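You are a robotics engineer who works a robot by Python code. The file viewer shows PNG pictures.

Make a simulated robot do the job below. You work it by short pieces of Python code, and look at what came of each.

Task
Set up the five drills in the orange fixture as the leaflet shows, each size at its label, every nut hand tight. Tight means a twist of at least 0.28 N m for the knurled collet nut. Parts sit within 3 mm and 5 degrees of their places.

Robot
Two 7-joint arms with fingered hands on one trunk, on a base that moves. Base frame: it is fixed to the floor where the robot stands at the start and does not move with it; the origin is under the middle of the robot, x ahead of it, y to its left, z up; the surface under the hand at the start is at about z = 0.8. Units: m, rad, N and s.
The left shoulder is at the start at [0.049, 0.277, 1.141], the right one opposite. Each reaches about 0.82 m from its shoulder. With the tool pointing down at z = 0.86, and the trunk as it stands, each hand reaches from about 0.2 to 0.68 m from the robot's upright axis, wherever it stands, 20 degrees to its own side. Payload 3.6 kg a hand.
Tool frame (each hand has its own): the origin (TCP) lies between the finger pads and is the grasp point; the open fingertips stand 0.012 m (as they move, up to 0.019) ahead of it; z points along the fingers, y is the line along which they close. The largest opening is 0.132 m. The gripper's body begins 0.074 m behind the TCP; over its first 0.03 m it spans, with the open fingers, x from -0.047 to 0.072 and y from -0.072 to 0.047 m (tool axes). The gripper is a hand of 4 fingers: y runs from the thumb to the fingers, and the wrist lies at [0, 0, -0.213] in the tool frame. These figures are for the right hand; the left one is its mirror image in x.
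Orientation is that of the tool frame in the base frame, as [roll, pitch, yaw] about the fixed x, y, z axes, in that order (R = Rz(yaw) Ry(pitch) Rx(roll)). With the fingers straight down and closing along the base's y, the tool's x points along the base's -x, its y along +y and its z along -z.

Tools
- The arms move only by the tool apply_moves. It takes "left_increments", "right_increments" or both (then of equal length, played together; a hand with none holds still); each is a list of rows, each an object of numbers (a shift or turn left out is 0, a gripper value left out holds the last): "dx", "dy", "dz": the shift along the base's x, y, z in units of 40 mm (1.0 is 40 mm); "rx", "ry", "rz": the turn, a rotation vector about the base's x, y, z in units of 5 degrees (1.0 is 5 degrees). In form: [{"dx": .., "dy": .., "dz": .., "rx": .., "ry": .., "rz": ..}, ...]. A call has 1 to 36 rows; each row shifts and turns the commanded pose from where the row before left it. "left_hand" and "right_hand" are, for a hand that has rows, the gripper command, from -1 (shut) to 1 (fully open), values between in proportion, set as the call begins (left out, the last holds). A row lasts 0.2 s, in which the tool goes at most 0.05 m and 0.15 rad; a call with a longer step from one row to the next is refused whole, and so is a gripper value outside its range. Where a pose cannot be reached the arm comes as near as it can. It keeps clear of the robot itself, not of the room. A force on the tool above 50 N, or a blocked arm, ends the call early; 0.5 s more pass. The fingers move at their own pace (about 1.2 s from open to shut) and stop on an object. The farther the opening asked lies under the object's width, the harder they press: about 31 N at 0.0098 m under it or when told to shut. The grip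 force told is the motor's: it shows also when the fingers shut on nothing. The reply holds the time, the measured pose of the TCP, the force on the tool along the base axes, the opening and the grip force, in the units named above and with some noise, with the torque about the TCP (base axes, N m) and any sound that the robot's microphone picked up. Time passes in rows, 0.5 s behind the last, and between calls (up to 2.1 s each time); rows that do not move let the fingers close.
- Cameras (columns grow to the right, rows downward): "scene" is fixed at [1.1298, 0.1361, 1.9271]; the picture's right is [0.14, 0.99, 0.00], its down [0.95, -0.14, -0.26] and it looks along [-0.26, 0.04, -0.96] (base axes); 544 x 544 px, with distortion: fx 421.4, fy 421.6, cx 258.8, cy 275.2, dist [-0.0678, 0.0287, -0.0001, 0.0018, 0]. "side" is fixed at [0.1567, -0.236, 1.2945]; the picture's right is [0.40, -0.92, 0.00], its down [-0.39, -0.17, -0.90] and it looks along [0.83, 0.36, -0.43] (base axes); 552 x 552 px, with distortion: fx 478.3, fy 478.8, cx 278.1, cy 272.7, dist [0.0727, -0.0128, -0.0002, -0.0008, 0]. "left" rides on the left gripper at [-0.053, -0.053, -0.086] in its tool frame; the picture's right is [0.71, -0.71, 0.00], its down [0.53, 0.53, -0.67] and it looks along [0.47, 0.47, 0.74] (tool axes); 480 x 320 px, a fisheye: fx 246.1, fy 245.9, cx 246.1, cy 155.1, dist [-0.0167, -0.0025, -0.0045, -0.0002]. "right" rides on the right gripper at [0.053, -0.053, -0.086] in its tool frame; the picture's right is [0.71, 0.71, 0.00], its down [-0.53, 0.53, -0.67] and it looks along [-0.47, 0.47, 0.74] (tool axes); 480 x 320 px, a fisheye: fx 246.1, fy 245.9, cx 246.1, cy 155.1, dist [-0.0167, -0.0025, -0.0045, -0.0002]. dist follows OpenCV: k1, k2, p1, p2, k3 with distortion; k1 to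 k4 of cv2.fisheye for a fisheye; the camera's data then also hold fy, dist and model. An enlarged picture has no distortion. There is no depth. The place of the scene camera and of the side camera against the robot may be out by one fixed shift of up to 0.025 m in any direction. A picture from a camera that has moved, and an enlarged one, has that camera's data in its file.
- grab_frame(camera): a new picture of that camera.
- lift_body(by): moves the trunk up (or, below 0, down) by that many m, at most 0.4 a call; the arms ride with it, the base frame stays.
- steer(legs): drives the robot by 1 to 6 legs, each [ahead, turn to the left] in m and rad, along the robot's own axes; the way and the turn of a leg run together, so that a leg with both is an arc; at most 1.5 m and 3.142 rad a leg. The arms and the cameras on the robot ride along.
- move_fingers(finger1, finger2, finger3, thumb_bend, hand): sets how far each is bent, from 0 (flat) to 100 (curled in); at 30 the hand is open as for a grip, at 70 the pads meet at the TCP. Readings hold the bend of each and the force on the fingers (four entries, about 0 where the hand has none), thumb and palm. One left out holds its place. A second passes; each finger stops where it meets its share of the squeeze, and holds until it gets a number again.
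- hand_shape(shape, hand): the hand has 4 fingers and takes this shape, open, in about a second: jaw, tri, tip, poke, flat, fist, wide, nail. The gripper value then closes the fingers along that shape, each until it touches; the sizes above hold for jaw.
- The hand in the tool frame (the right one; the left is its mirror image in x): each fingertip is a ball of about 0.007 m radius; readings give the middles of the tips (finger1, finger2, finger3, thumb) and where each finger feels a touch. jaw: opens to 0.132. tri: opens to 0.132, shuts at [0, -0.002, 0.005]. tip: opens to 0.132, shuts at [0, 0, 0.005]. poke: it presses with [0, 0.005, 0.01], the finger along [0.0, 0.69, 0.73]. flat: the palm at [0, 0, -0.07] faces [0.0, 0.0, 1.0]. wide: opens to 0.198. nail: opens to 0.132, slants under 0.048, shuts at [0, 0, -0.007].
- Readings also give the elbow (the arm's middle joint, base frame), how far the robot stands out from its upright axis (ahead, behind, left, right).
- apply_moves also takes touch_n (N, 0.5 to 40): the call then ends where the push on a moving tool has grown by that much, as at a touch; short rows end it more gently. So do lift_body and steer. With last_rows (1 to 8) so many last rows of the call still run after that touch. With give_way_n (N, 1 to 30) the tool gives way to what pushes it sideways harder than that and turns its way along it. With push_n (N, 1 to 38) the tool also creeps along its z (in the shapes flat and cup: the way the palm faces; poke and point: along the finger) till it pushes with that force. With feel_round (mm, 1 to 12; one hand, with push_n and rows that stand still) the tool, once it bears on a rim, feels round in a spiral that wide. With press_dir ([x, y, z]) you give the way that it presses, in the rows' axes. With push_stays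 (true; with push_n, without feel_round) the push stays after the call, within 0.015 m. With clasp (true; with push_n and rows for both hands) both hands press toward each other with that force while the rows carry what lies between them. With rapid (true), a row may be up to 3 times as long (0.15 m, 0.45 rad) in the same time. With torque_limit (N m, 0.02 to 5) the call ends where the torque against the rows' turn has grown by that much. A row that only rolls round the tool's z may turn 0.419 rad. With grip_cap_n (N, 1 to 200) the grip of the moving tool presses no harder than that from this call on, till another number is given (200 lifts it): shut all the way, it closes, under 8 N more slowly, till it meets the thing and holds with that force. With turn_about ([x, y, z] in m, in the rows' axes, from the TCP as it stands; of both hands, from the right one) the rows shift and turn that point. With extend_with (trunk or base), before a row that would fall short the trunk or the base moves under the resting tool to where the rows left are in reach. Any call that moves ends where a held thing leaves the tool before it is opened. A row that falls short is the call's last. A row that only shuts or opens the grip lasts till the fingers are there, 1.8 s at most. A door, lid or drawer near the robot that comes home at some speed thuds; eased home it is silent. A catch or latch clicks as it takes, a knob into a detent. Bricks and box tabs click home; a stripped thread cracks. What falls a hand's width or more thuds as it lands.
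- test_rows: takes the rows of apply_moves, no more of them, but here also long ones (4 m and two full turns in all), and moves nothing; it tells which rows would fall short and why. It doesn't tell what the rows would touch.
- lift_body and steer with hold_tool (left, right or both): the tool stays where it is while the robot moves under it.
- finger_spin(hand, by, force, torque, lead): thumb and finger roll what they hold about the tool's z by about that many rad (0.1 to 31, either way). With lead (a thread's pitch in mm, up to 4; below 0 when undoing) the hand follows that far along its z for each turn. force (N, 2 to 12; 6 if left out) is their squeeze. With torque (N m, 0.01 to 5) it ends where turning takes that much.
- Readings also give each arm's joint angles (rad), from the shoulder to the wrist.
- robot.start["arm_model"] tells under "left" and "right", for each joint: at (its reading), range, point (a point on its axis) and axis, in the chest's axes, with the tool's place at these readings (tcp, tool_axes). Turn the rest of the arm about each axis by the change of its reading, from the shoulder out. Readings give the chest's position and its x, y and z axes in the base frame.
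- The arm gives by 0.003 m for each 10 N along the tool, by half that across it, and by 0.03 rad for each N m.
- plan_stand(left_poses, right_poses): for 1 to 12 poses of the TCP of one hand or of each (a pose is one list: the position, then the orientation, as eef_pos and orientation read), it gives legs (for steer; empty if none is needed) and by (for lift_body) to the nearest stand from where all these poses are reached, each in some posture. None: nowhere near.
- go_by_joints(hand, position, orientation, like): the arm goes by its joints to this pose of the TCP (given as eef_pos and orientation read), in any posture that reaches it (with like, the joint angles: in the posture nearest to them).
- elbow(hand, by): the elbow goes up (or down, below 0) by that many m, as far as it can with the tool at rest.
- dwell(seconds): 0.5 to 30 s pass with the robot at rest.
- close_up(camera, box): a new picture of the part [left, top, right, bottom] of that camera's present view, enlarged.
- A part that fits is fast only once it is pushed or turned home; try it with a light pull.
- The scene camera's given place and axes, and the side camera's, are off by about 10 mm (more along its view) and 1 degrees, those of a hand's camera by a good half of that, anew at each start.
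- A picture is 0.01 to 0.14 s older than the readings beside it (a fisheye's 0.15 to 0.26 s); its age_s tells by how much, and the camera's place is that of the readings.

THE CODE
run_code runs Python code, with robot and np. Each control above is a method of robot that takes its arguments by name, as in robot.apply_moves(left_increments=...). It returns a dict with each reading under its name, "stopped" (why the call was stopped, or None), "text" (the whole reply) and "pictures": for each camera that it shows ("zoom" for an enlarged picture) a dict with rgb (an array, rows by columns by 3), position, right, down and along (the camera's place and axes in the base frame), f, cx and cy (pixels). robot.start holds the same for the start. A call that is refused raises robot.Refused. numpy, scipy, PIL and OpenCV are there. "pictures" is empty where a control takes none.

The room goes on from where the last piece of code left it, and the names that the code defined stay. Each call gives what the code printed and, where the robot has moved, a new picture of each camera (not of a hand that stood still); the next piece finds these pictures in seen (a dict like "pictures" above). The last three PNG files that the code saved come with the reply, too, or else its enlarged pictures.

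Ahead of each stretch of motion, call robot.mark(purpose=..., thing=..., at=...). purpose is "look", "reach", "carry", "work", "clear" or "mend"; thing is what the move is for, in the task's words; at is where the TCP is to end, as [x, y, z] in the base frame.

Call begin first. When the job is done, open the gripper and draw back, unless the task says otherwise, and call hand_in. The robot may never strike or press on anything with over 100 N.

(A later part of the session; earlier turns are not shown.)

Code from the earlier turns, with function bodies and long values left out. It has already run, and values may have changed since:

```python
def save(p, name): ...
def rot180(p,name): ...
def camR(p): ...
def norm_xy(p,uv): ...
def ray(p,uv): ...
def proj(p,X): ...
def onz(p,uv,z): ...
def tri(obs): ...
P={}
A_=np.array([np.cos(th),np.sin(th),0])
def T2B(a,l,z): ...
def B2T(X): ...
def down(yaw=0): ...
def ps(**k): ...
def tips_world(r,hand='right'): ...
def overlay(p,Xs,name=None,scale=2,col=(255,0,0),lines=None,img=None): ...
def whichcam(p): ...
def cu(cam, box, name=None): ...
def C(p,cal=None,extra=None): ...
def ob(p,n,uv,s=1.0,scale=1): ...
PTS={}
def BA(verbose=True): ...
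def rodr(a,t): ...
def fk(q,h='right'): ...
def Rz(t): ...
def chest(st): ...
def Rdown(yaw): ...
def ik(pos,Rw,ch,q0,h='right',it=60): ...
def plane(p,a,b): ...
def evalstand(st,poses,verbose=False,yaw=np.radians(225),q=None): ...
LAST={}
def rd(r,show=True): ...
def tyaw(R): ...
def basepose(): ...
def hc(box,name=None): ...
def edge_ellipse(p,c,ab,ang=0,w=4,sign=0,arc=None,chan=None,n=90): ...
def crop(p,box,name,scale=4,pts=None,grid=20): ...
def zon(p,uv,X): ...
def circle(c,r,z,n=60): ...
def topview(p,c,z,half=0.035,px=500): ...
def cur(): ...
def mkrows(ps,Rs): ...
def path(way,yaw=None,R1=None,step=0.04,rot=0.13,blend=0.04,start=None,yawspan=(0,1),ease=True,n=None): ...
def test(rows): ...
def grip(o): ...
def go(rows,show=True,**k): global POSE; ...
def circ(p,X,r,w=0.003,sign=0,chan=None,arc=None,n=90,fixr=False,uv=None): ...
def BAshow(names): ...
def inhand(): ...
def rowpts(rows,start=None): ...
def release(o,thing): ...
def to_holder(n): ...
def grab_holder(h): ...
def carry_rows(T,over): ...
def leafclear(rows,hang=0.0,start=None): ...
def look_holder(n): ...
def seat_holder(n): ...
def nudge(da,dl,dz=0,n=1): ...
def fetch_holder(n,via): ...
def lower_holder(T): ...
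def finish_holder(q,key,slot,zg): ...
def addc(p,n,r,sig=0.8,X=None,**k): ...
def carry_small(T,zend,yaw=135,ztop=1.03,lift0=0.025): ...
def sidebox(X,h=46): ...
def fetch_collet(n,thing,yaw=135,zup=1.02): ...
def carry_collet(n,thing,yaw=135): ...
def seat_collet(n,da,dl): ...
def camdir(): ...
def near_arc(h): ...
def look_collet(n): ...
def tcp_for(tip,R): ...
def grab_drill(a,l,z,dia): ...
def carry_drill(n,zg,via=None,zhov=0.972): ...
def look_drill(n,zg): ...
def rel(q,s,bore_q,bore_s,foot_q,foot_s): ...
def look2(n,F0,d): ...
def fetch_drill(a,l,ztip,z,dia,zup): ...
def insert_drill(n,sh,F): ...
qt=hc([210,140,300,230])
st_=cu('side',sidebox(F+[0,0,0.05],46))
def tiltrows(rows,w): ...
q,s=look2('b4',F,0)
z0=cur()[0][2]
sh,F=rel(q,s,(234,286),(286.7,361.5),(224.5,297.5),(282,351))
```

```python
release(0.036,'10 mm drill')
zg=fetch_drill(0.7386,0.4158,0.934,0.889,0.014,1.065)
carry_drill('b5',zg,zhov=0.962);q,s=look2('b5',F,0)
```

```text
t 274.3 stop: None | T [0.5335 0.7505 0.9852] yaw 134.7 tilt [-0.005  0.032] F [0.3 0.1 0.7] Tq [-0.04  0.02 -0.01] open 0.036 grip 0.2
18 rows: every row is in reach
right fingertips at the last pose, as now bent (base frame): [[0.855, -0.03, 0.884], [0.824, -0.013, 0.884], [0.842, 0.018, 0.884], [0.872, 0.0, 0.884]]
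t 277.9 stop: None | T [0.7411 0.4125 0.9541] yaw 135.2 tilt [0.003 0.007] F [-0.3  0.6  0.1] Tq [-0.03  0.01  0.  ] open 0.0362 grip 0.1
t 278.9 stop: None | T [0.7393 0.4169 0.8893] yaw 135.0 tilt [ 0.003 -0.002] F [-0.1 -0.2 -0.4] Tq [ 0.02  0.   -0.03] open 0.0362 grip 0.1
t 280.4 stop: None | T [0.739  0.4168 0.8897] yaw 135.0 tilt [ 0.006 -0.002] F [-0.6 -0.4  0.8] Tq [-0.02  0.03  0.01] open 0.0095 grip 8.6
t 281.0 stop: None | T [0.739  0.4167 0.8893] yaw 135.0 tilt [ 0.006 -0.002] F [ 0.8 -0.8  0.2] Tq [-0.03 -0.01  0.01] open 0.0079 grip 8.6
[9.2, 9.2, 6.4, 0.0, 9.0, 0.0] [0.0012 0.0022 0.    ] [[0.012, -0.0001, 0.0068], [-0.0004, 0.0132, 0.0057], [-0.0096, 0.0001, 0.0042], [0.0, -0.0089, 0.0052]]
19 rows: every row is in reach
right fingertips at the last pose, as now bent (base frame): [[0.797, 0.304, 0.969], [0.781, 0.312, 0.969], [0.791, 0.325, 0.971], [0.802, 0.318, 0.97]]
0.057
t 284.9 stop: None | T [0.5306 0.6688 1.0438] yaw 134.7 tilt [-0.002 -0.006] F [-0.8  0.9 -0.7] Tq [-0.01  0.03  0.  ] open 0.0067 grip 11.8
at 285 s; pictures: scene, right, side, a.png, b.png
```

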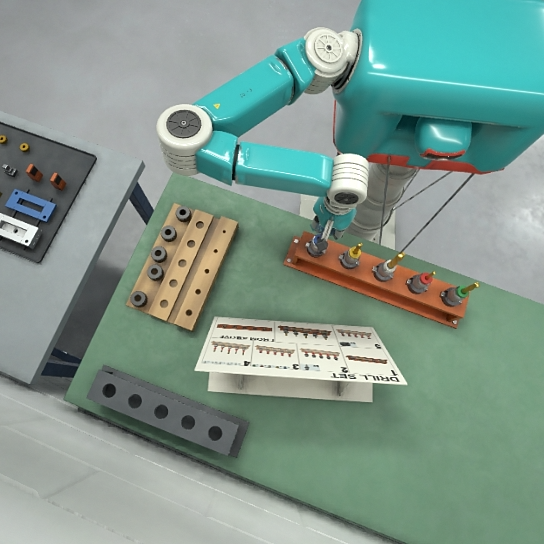

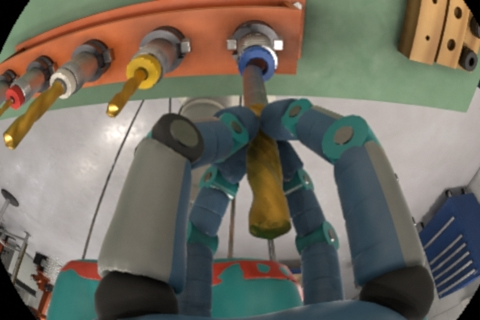

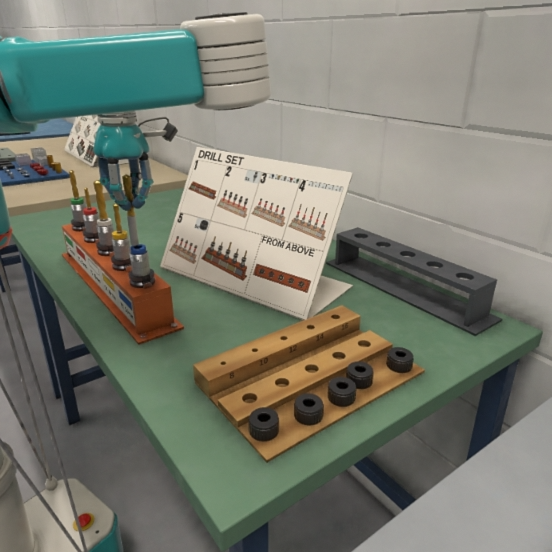

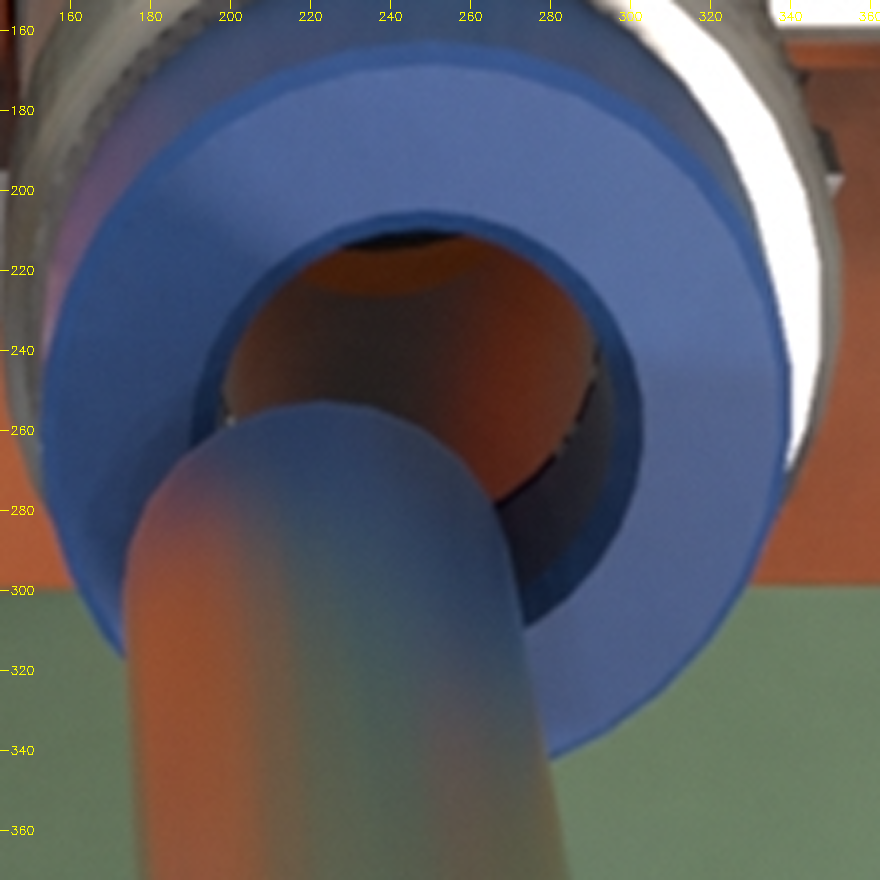

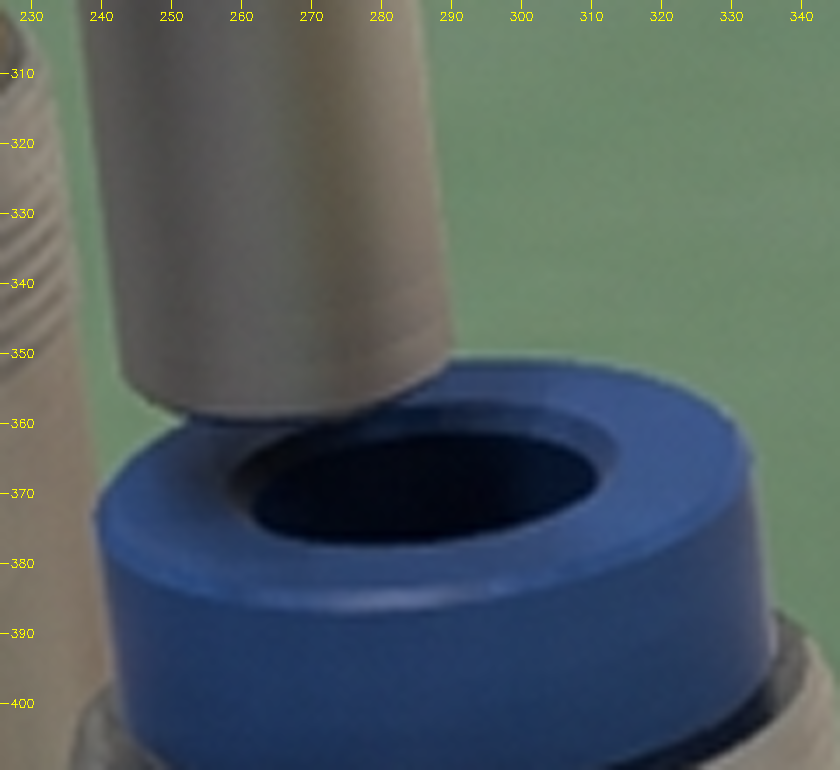

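```python
sh,F=rel(q,s,(246.5,259.5),(286,367),(222,299),(266.5,350.5))
qt=hc([222,170,312,260]);p,R=cur()
crop(qt,(80,130,400,420),'a.png',3,proj(C(qt),[F+[0,0,0.121]]))
st_=cu('side',sidebox(F+[0,0,0.06],50));overlay(C(st_),[F+[0,0,z] for z in np.arange(0,0.13,0.01)],'b.png');print(LAST['right_fingertips'],LAST['right_touch'],LAST['right_finger forces'])
```

```text
bore [0.5336 0.6637 0.9584] [0.0002, 0.0002] foot [0.5297 0.6673 0.9635] [0.0004, 0.0004] shift [ 0.0038 -0.0036 -0.005 ] lean deg [0.4 0.2] hang 0.08033506389800293
[[0.0108, 0.0, 0.0067], [-0.0004, 0.0132, 0.0057], [-0.0102, -0.0001, 0.0048], [0.0, -0.0089, 0.0052]] [[0.008, 0.0011, 0.0057], [0.0007, 0.0089, 0.0069], [-0.0064, 0.0013, 0.0052], [0.001, -0.0054, 0.0052]] [12.7, 12.7, 8.7, 0.1, 11.8, 0.1]
at 285 s; pictures: a.png, b.png
```

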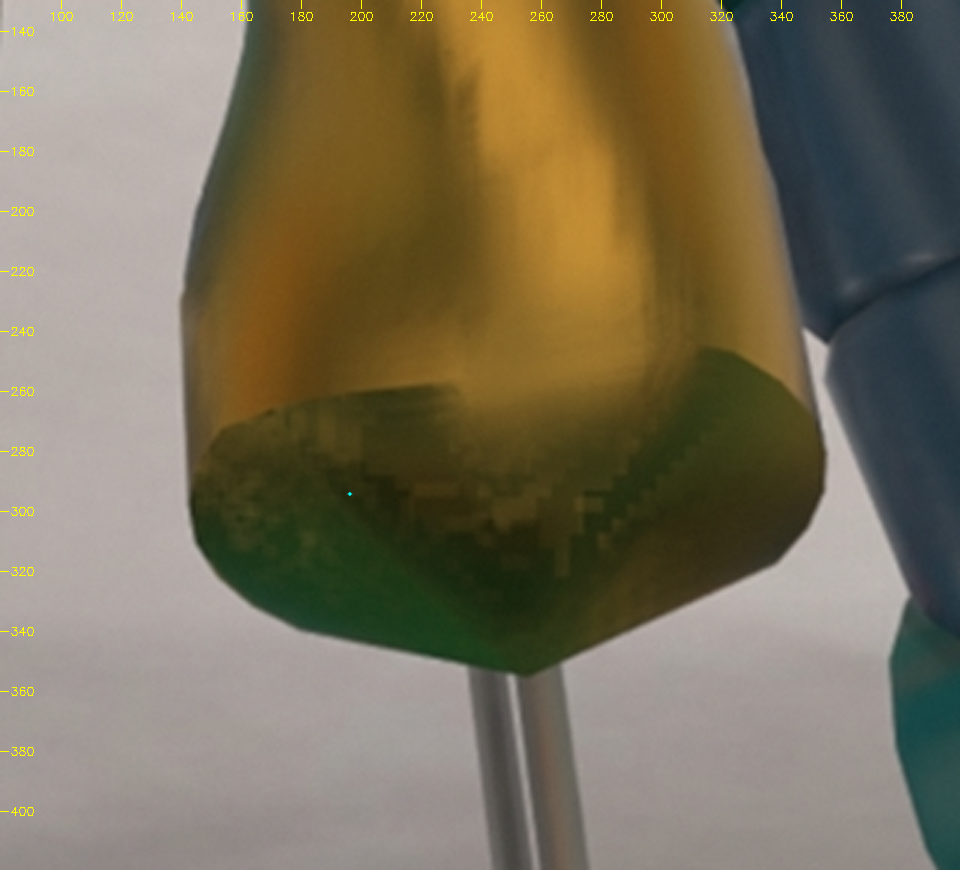

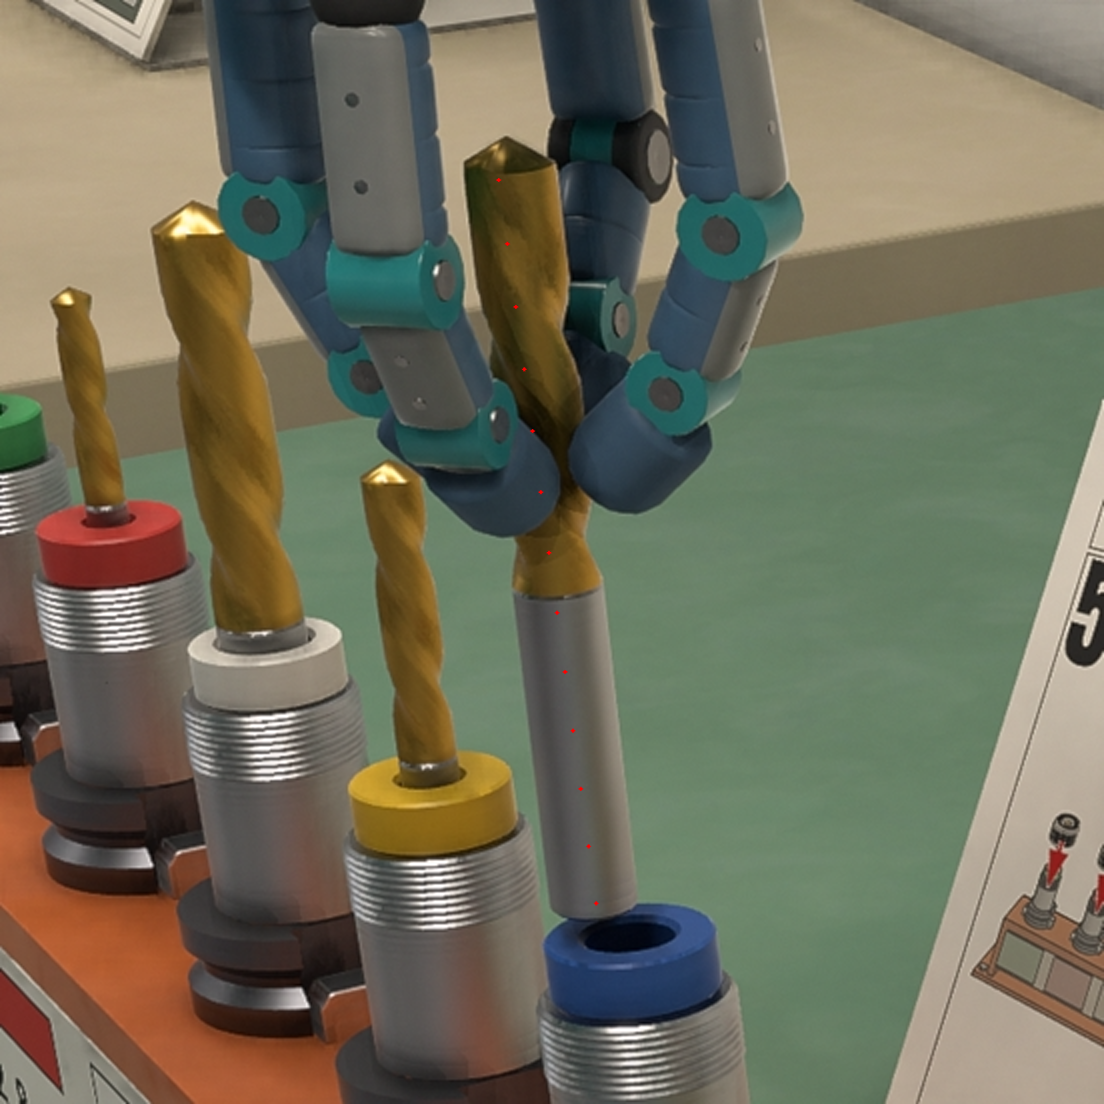

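```python
go(tiltrows(nudge(sh[0],sh[1]+0.0023,0,2),A_*np.radians(-1.65))+nudge(0,0,-0.002,1));q,s=look2('b5',F,0)
```

```text
t 286.0 stop: None | T [0.5361 0.6675 1.0419] yaw 135.2 tilt [-0.   -0.03] F [-0.5 -0.2 -0.3] Tq [ 0.02  0.   -0.01] open 0.0064 grip 12.2
at 286 s; pictures: scene, right, side, a.png, b.png
```

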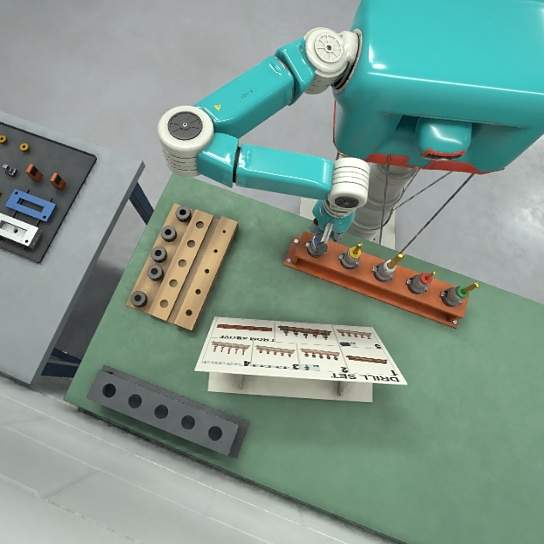

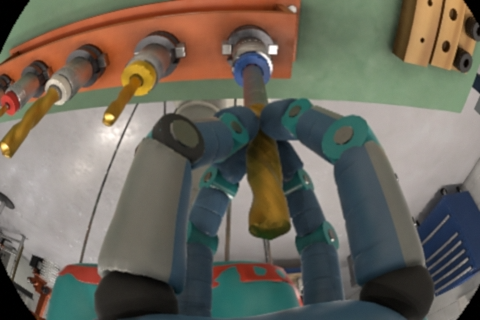

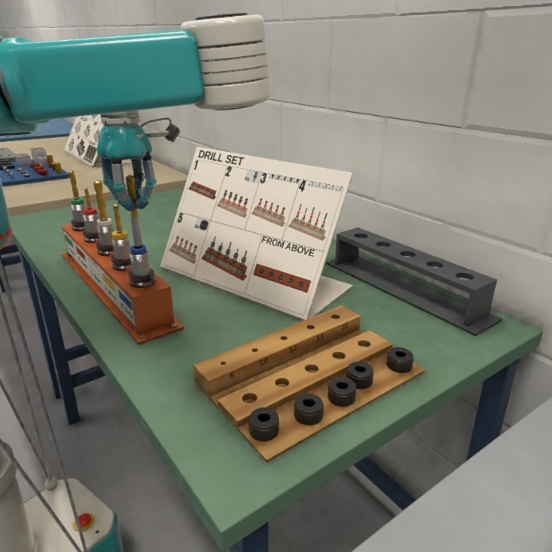

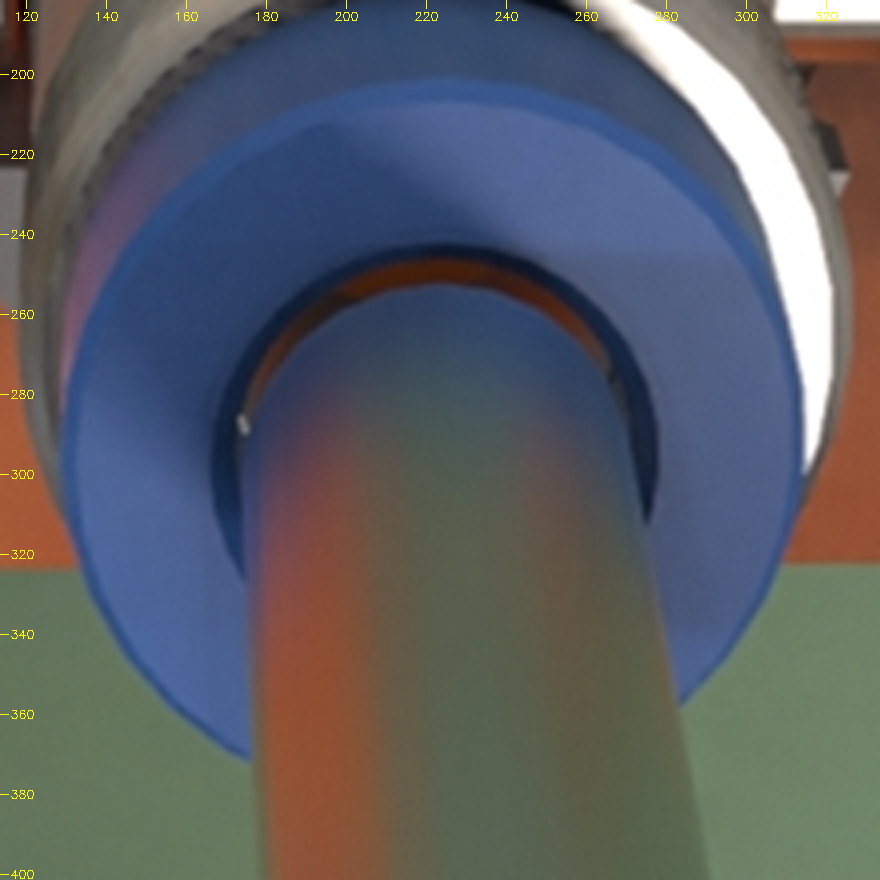

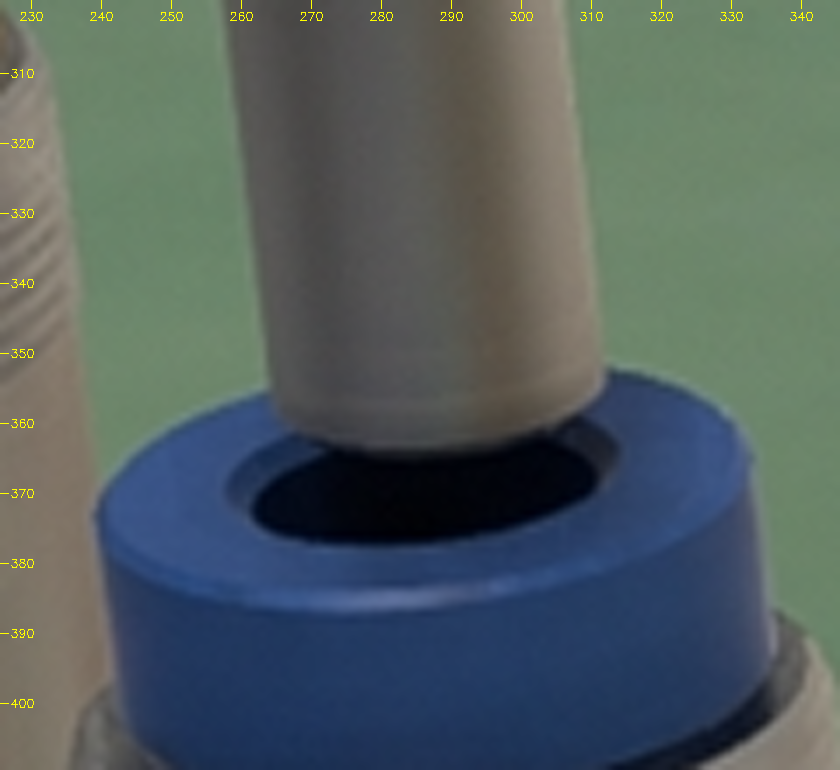

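```python
z0=cur()[0][2]
sh,F=rel(q,s,(222,296),(286,367),(222.5,298.5),(288,355.5))
insert_drill('b5',sh,F);print('foot z',F[2]-(z0-cur()[0][2]))
```

```text
bore [0.533  0.6629 0.9589] [0.0001, 0.0001] foot [0.5342 0.6631 0.9623] [0.0001, 0.0001] shift [-0.0011 -0.0001 -0.0034] lean deg [-0.9 -2.4] hang 0.079565828154613
t 289.6 stop: stopped in row 14 (right hand): the force on the tool changed by as much as was asked; the commanded pose now lies on the row's line, as far along as the tool got | T [0.5352 0.6662 0.9884] yaw 135.2 tilt [-0.002 -0.032] F [-0.5 -0.1  0.8] Tq [-0.    0.04 -0.03] open 0.0067 grip 11.7
[12.9, 13.5, 9.7, 0.1, 12.0, 0.0]
foot z 0.908834171845387
at 290 s; pictures: scene, right, side, a.png, b.png
```

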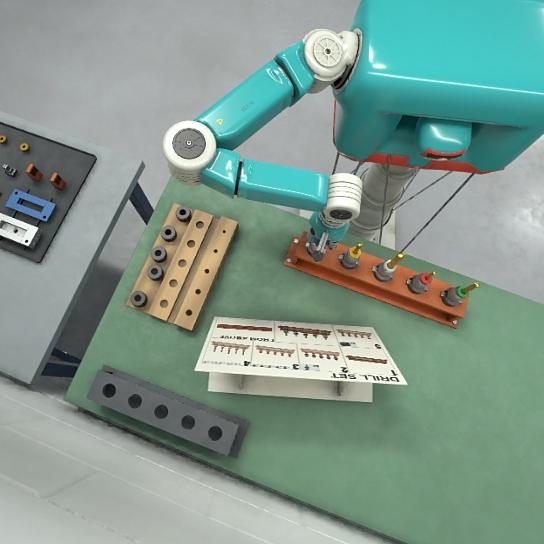

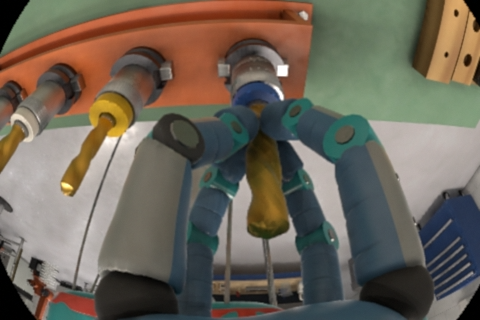

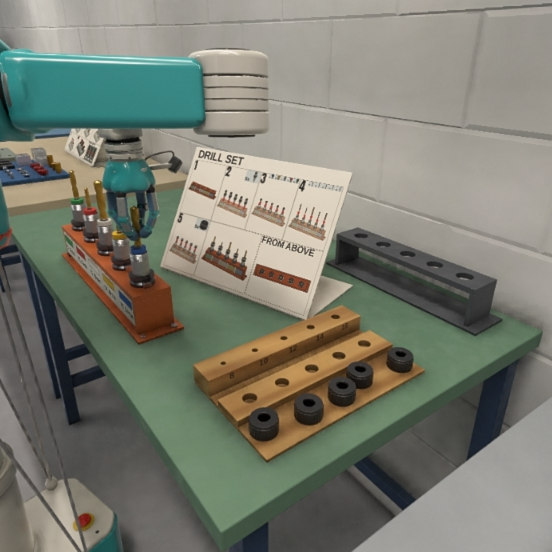

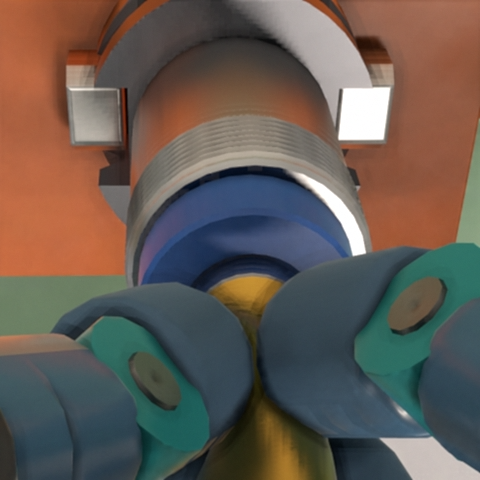

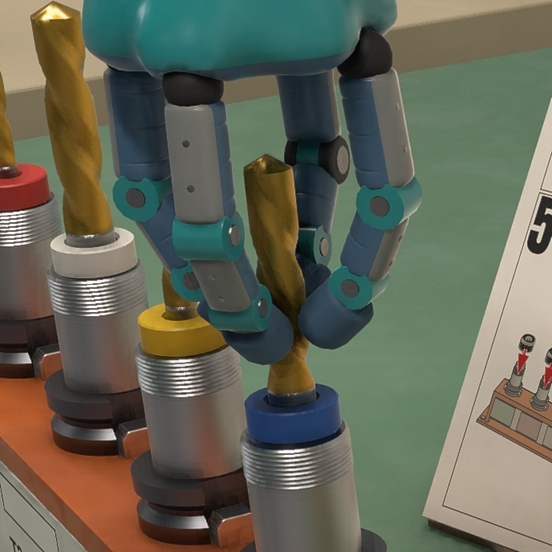

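```python
p,R=cur()
s=cu('side',[85,135,195,245]);P['sd_hand']=s
pts=[p+R@np.array([0.044*np.cos(t),0.044*np.sin(t),-0.070]) for t in np.linspace(0,2*np.pi,24)]+[p+R@np.array([0,0,z]) for z in (-0.07,-0.06,-0.05,0.005)]+[p+R@np.array([0.053,-0.053,z]) for z in (-0.086,-0.076)]
overlay(C(s),pts,'a.png')
sc=cu('scene',[120,195,240,315],'b.png');P['sc_nuts']=sc
for i in range(1,6):
    n='nut%d'%i;X=PTS[n].copy();X[2]=0.8312
    u,Y,r,px=circ(sc,X,0.0095,0.003,1);PTS['n%d'%i]=Y;print(n,B2T(Y),r,len(px))
crop(P['sd_n3'],(30,170,270,410),'c.png',4)
```

```text
nut1 [0.5452 0.2832 0.8312] 0.009432082723432515 89
nut2 [0.6141 0.2697 0.8312] 0.009438488500691915 88
nut3 [0.6789 0.2701 0.8312] 0.009457875635556832 89
nut4 [0.7294 0.2827 0.8312] 0.009495825912500151 90
nut5 [0.8122 0.2726 0.8312] 0.009472393498675222 88
at 290 s; pictures: a.png, b.png, c.png
```

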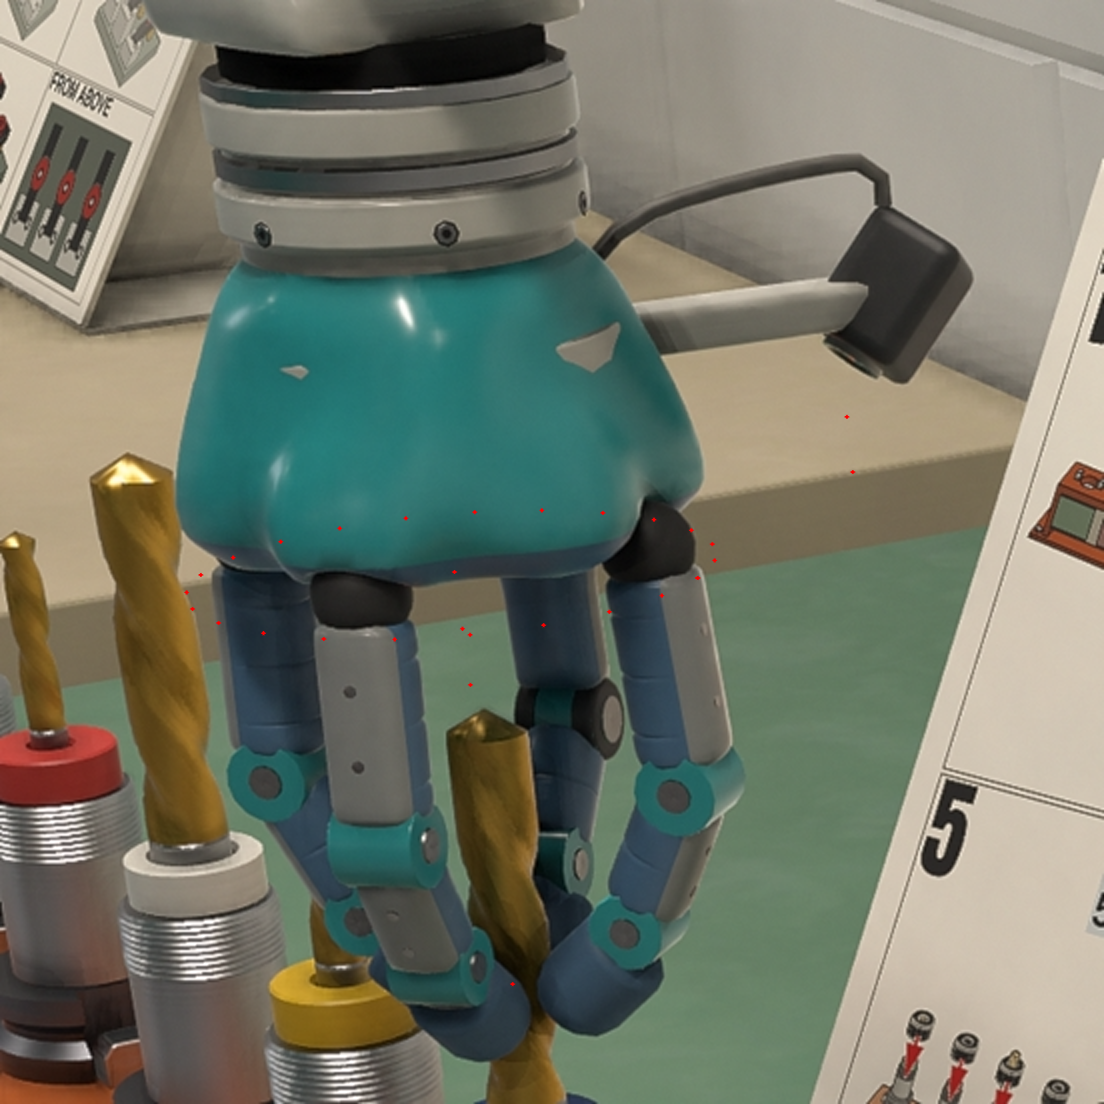

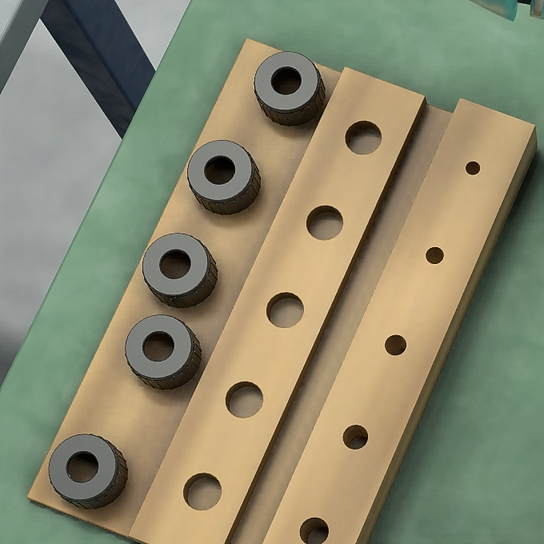

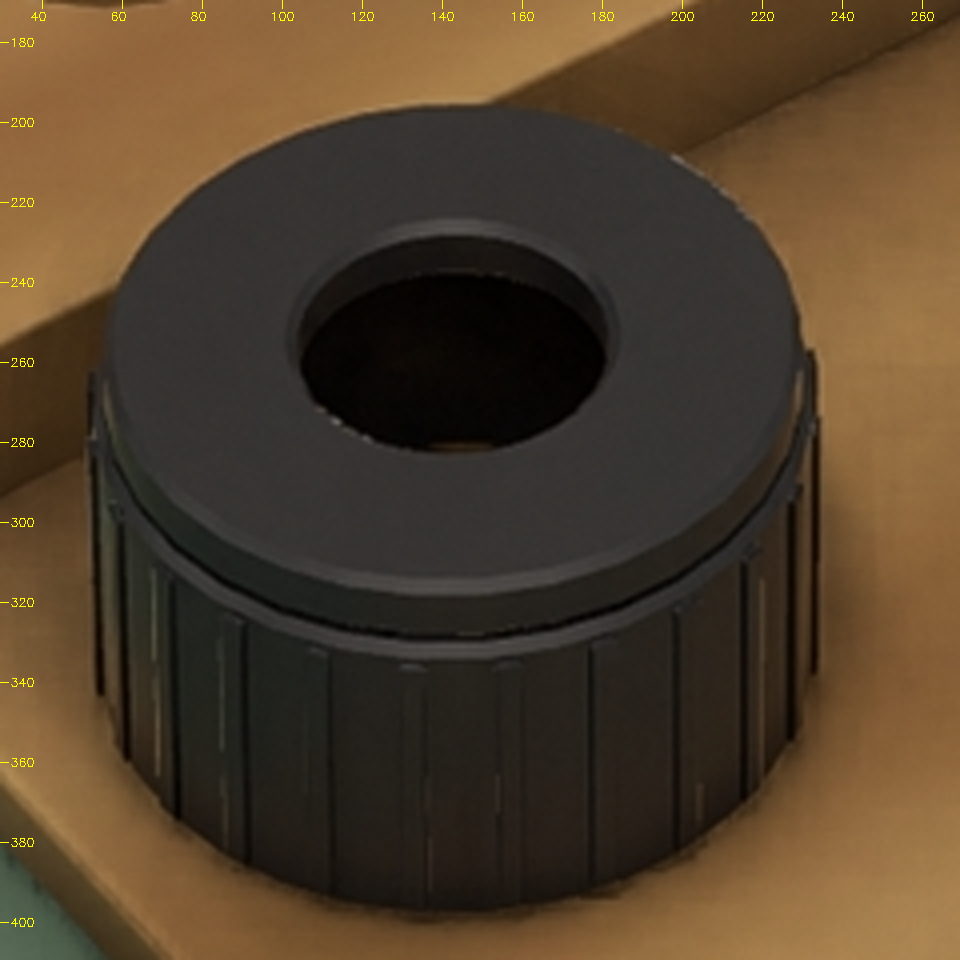

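```python
def reach_nut(n,zup,yaw=225,via=None):
    cb=B2T(PTS[n]);c=B2T(cur()[0])
    rows=path([(c[0],c[1],zup)]+(via or [])+[(cb[0],cb[1],0.97),(cb[0],cb[1],0.86)],yaw=yaw,blend=[0.025]+[0.06]*(len(via or []))+[0.05],yawspan=(0.1,0.8),rot=0.145);test(rows+nudge(0,0,-0.03));assert leafclear(rows,0.012)>0.025
    robot.mark(purpose='reach',thing='collet nut',at=list(T2B(cb[0],cb[1],0.831)))
    go(rows)
def grab_nut(n,z=0.831,yaw=225):
    cb=B2T(PTS[n])
    go(path([(cb[0],cb[1],z+0.015),(cb[0],cb[1],z)],yaw=yaw,n=3,blend=0.006),touch_n=4)
    c=B2T(cur()[0]);assert abs(c[2]-z)<0.003 and np.linalg.norm(c[:2]-cb[:2])<0.004,c
    go([{}],right_hand=-1,grip_cap_n=14)
    if max(LAST['right_finger forces'])<5: go([{}])
    print(LAST['right_finger forces'],inhand(),LAST['right_touch']);assert 0.03<LAST['right_opening']<0.044
    return B2T(cur()[0])[2]
release(0.054,'14 mm drill')
reach_nut('n1',1.08)
q=hc([170,30,340,200],'a.png')
u,Y,r,px=circ(q,PTS['n1'],0.0095,0.003,1);print(B2T(Y),r,len(px),LAST['right_joint angles'])
```

```text
t 290.9 stop: None | T [0.5349 0.6661 0.9872] yaw 135.1 tilt [-0.002 -0.031] F [ 0.2 -1.  -0.1] Tq [ 0.01 -0.    0.01] open 0.0537 grip 0.1
19 rows: every row is in reach
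right fingertips at the last pose, as now bent (base frame): [[0.646, -0.016, 0.824], [0.622, -0.057, 0.824], [0.582, -0.033, 0.824], [0.605, 0.008, 0.824]]
t 295.0 stop: None | T [0.5428 0.2837 0.8604] yaw 224.7 tilt [ 0.004 -0.001] F [-0.5 -0.1 -0.1] Tq [0.02 0.   0.01] open 0.0537 grip 0.1
[0.5435 0.2842 0.8312] 0.009276963418132306 88 [0.464, 1.922, -1.381, 1.957, -1.518, 0.609, -1.913]
at 295 s; pictures: scene, right, side, a.png
```

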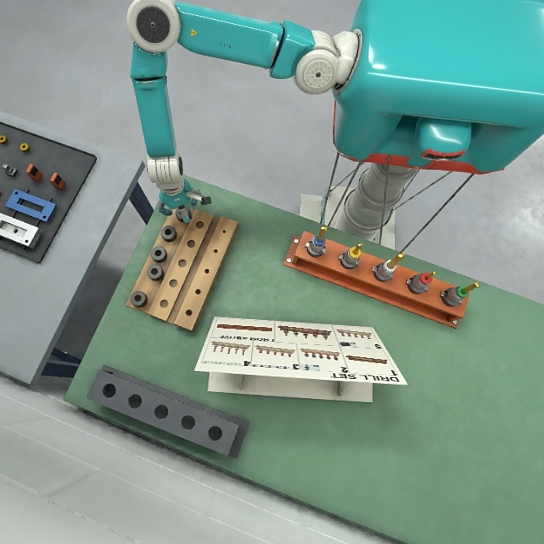

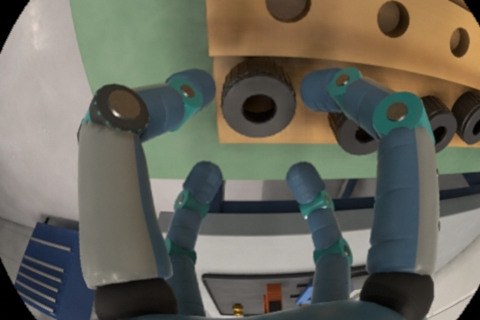

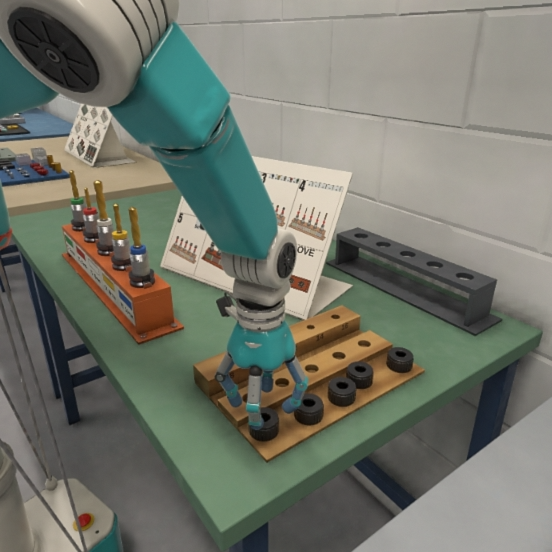

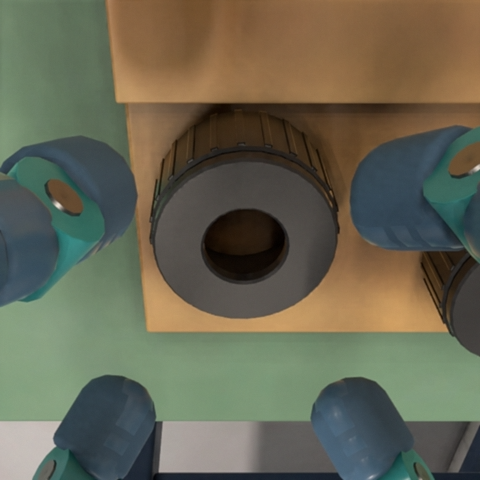

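```python
P['sc_ea']=cu('scene',[305,210,415,320],'a.png');P['sc_eb']=cu('scene',[385,235,495,345],'b.png');P['sd_e']=cu('side',[50,160,170,280],'c.png')
zg=grab_nut('n1',0.830)
```

```text
t 297.1 stop: stopped in row 3 (right hand): the force on the tool changed by as much as was asked; the commanded pose now lies on the row's line, as far along as the tool got | T [0.5464 0.2834 0.8299] yaw 225.3 tilt [-0.     0.002] F [-0.2  0.5  2.3] Tq [0.1  0.07 0.  ] open 0.054 grip 0.0
t 297.8 stop: None | T [0.546  0.2834 0.8296] yaw 225.3 tilt [0.001 0.   ] F [-0.2 -0.2  0. ] Tq [-0.02 -0.02  0.01] open 0.0391 grip 0.0
t 298.5 stop: None | T [0.5464 0.2832 0.8297] yaw 225.3 tilt [0.001 0.   ] F [ 0.8 -0.4  0.6] Tq [ 0.02  0.   -0.01] open 0.035 grip 9.6
[9.0, 8.7, 7.6, 0.1, 9.4, 0.0] [-0.0003 -0.0003  0.    ] [[0.02, -0.0003, 0.0054], [-0.0001, 0.0203, 0.0045], [-0.02, 0.0005, 0.0053], [0.0002, -0.0197, 0.005]]
at 298 s; pictures: scene, right, side, a.png, b.png, c.png
```

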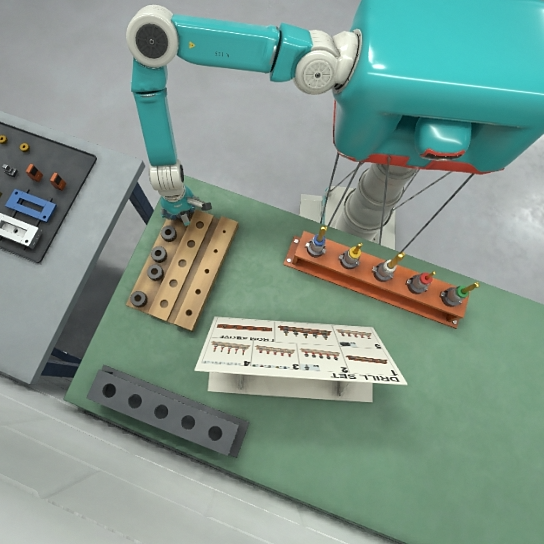

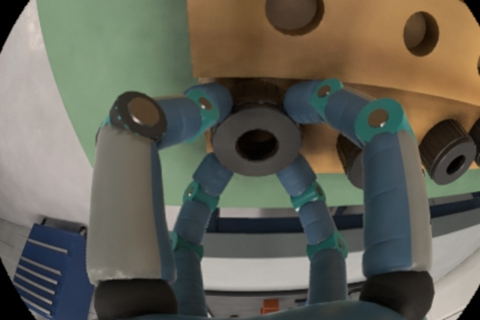

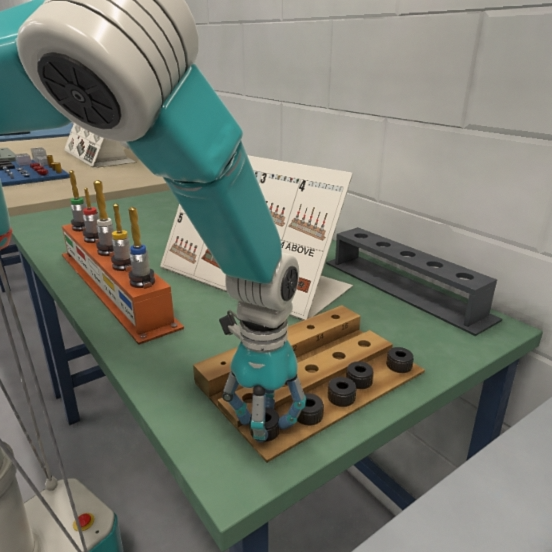

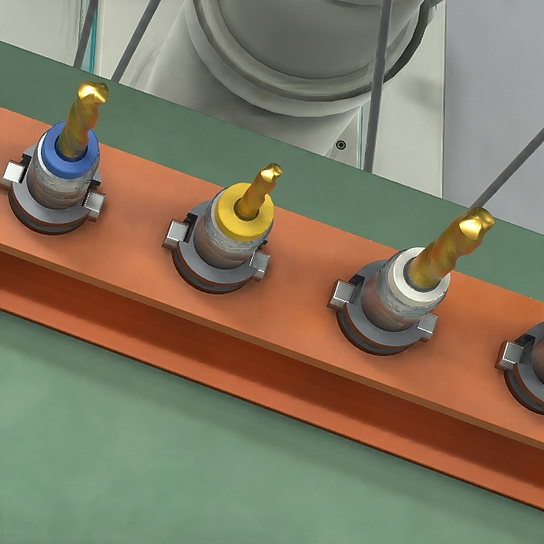

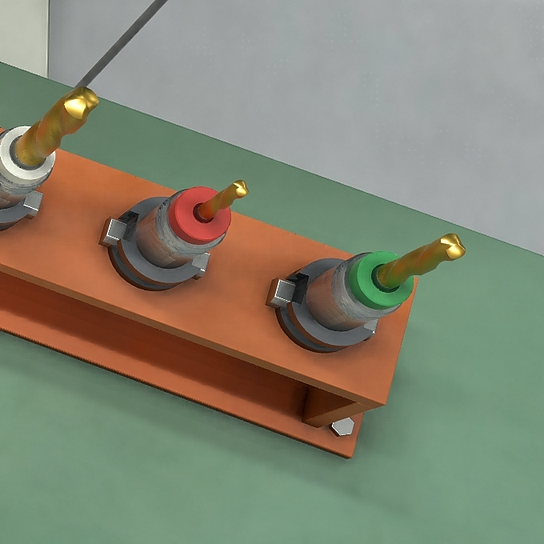

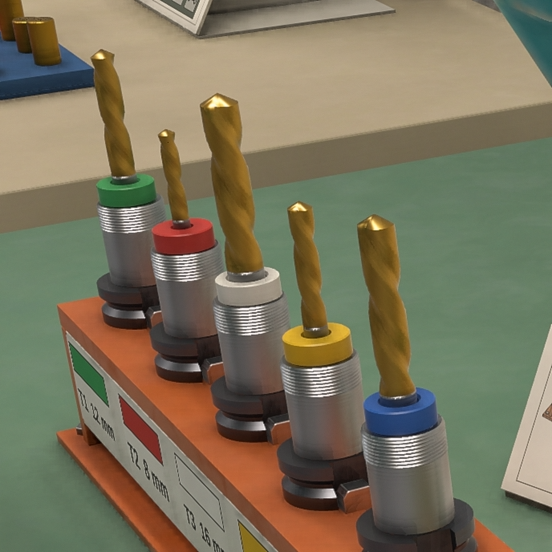

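```python
TIP={}
for i,p_,a,b in [(1,'sc_eb',(455,244),(102,49.5)),(2,'sc_eb',(241,187.5),(166,128.5)),(3,'sc_ea',(478,220),(219,93)),(4,'sc_ea',(273,171),(300,201)),(5,'sc_ea',(94,93),(375,214))]:
    X,e=tri([(C(P[p_]),a),(C(P['sd_e']),b)]);TIP[i]=X;print(i,B2T(X),e,B2T(PTS['b%d'%i]))
def carry_nut(i,zg,yaw,ztop=1.10):
    T=B2T(TIP[i]);p,R=cur();c=B2T(p);off=B2T(Rdown(np.radians(yaw))@inhand());hang=zg-0.8062;ze=T[2]+0.006+hang
    rows=nudge(0,0,0.02,2);st=(p+[0,0,0.02],R)
    rows+=path([(c[0],c[1],0.96),(max(0.58,min(c[0],0.62)),0.55,ztop),(T[0]-off[0],T[1]-off[1],ztop+0.01),(T[0]-off[0],T[1]-off[1],ze)],yaw=yaw,start=st,blend=[0.05,0.05,0.025],yawspan=(0.2,0.85),rot=0.145)
    test(rows+nudge(0,0,0.955-ze,3));assert leafclear(rows,hang)>0.025
    return rows
rows=carry_nut(1,zg,315);print(rowpts(rows)[:, :].round(3)[8:16])
```

```text
1 [0.5304 1.0218 1.0269] [0.0001, 0.0001] [0.5301 1.0217 0.9579]
2 [0.5314 0.9307 1.0071] [0.0004, 0.0004] [0.5303 0.9313 0.9574]
3 [0.533  0.8416 1.0427] [0.0, 0.0] [0.5326 0.8421 0.9582]
4 [0.5334 0.7526 1.0165] [0.0002, 0.0002] [0.5321 0.7528 0.958 ]
5 [0.5339 0.6634 1.0336] [0.0006, 0.0006] [0.5331 0.6626 0.958 ]
31 rows: every row is in reach
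right fingertips at the last pose, as now bent (base frame): [[0.962, 0.646, 0.949], [0.992, 0.629, 0.949], [0.975, 0.6, 0.949], [0.945, 0.617, 0.95]]
[[0.558 0.377 1.009]
 [0.562 0.41  1.027]
 [0.567 0.444 1.044]
 [0.571 0.477 1.062]
 [0.575 0.51  1.079]
 [0.577 0.545 1.093]
 [0.576 0.582 1.1  ]
 [0.573 0.619 1.101]]
at 298 s; pictures: scene, side
```

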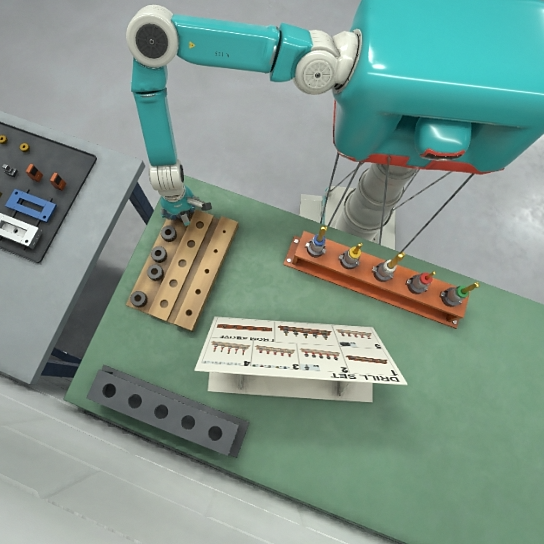

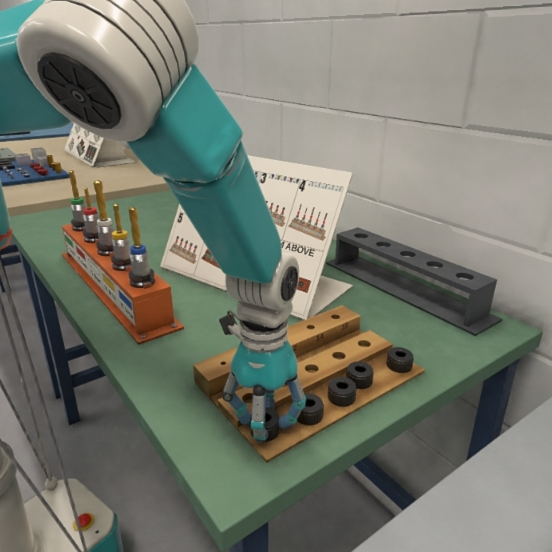

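```python
robot.mark(purpose='carry',thing='collet nut to T1',at=list(T2B(0.5303,1.022,0.972)))
go(rows)
def look_nut(i,zg):
    p,R=cur();print('nut by fingers',B2T(p+R@inhand()),'tip',B2T(TIP[i]),LAST['right_joint angles'])
    q=hc([185,50,325,190]);Z=p+R@(inhand()+[0,0,zg-0.8312])
    u,Y,r,px=circ(q,Z,0.0095,0.003,1);print('nut hole',B2T(Y),r,len(px))
    crop(q,(40,20,440,440),'a.png',2,list(px))
    s=cu('side',sidebox(p-[0,0,0.02],46));overlay(C(s),[Z,Z-[0,0,0.025],TIP[i],PTS['m%d'%i]],'b.png')
    return q,s
q,s=look_nut(1,zg)
```

```text
t 304.6 stop: None | T [0.532  1.022  1.0552] yaw 314.8 tilt [-0. -0.] F [-0.6 -0.5 -1.3] Tq [-0.03 -0.03 -0.02] open 0.0354 grip 14.0
nut by fingers [0.532  1.0217 1.0552] tip [0.5304 1.0218 1.0269] [1.693, 0.017, -1.204, 1.131, -1.574, 1.621, -2.213]
nut hole [0.5304 1.0212 1.0567] 0.008915196714885769 55
at 305 s; pictures: scene, right, side, a.png, b.png
```

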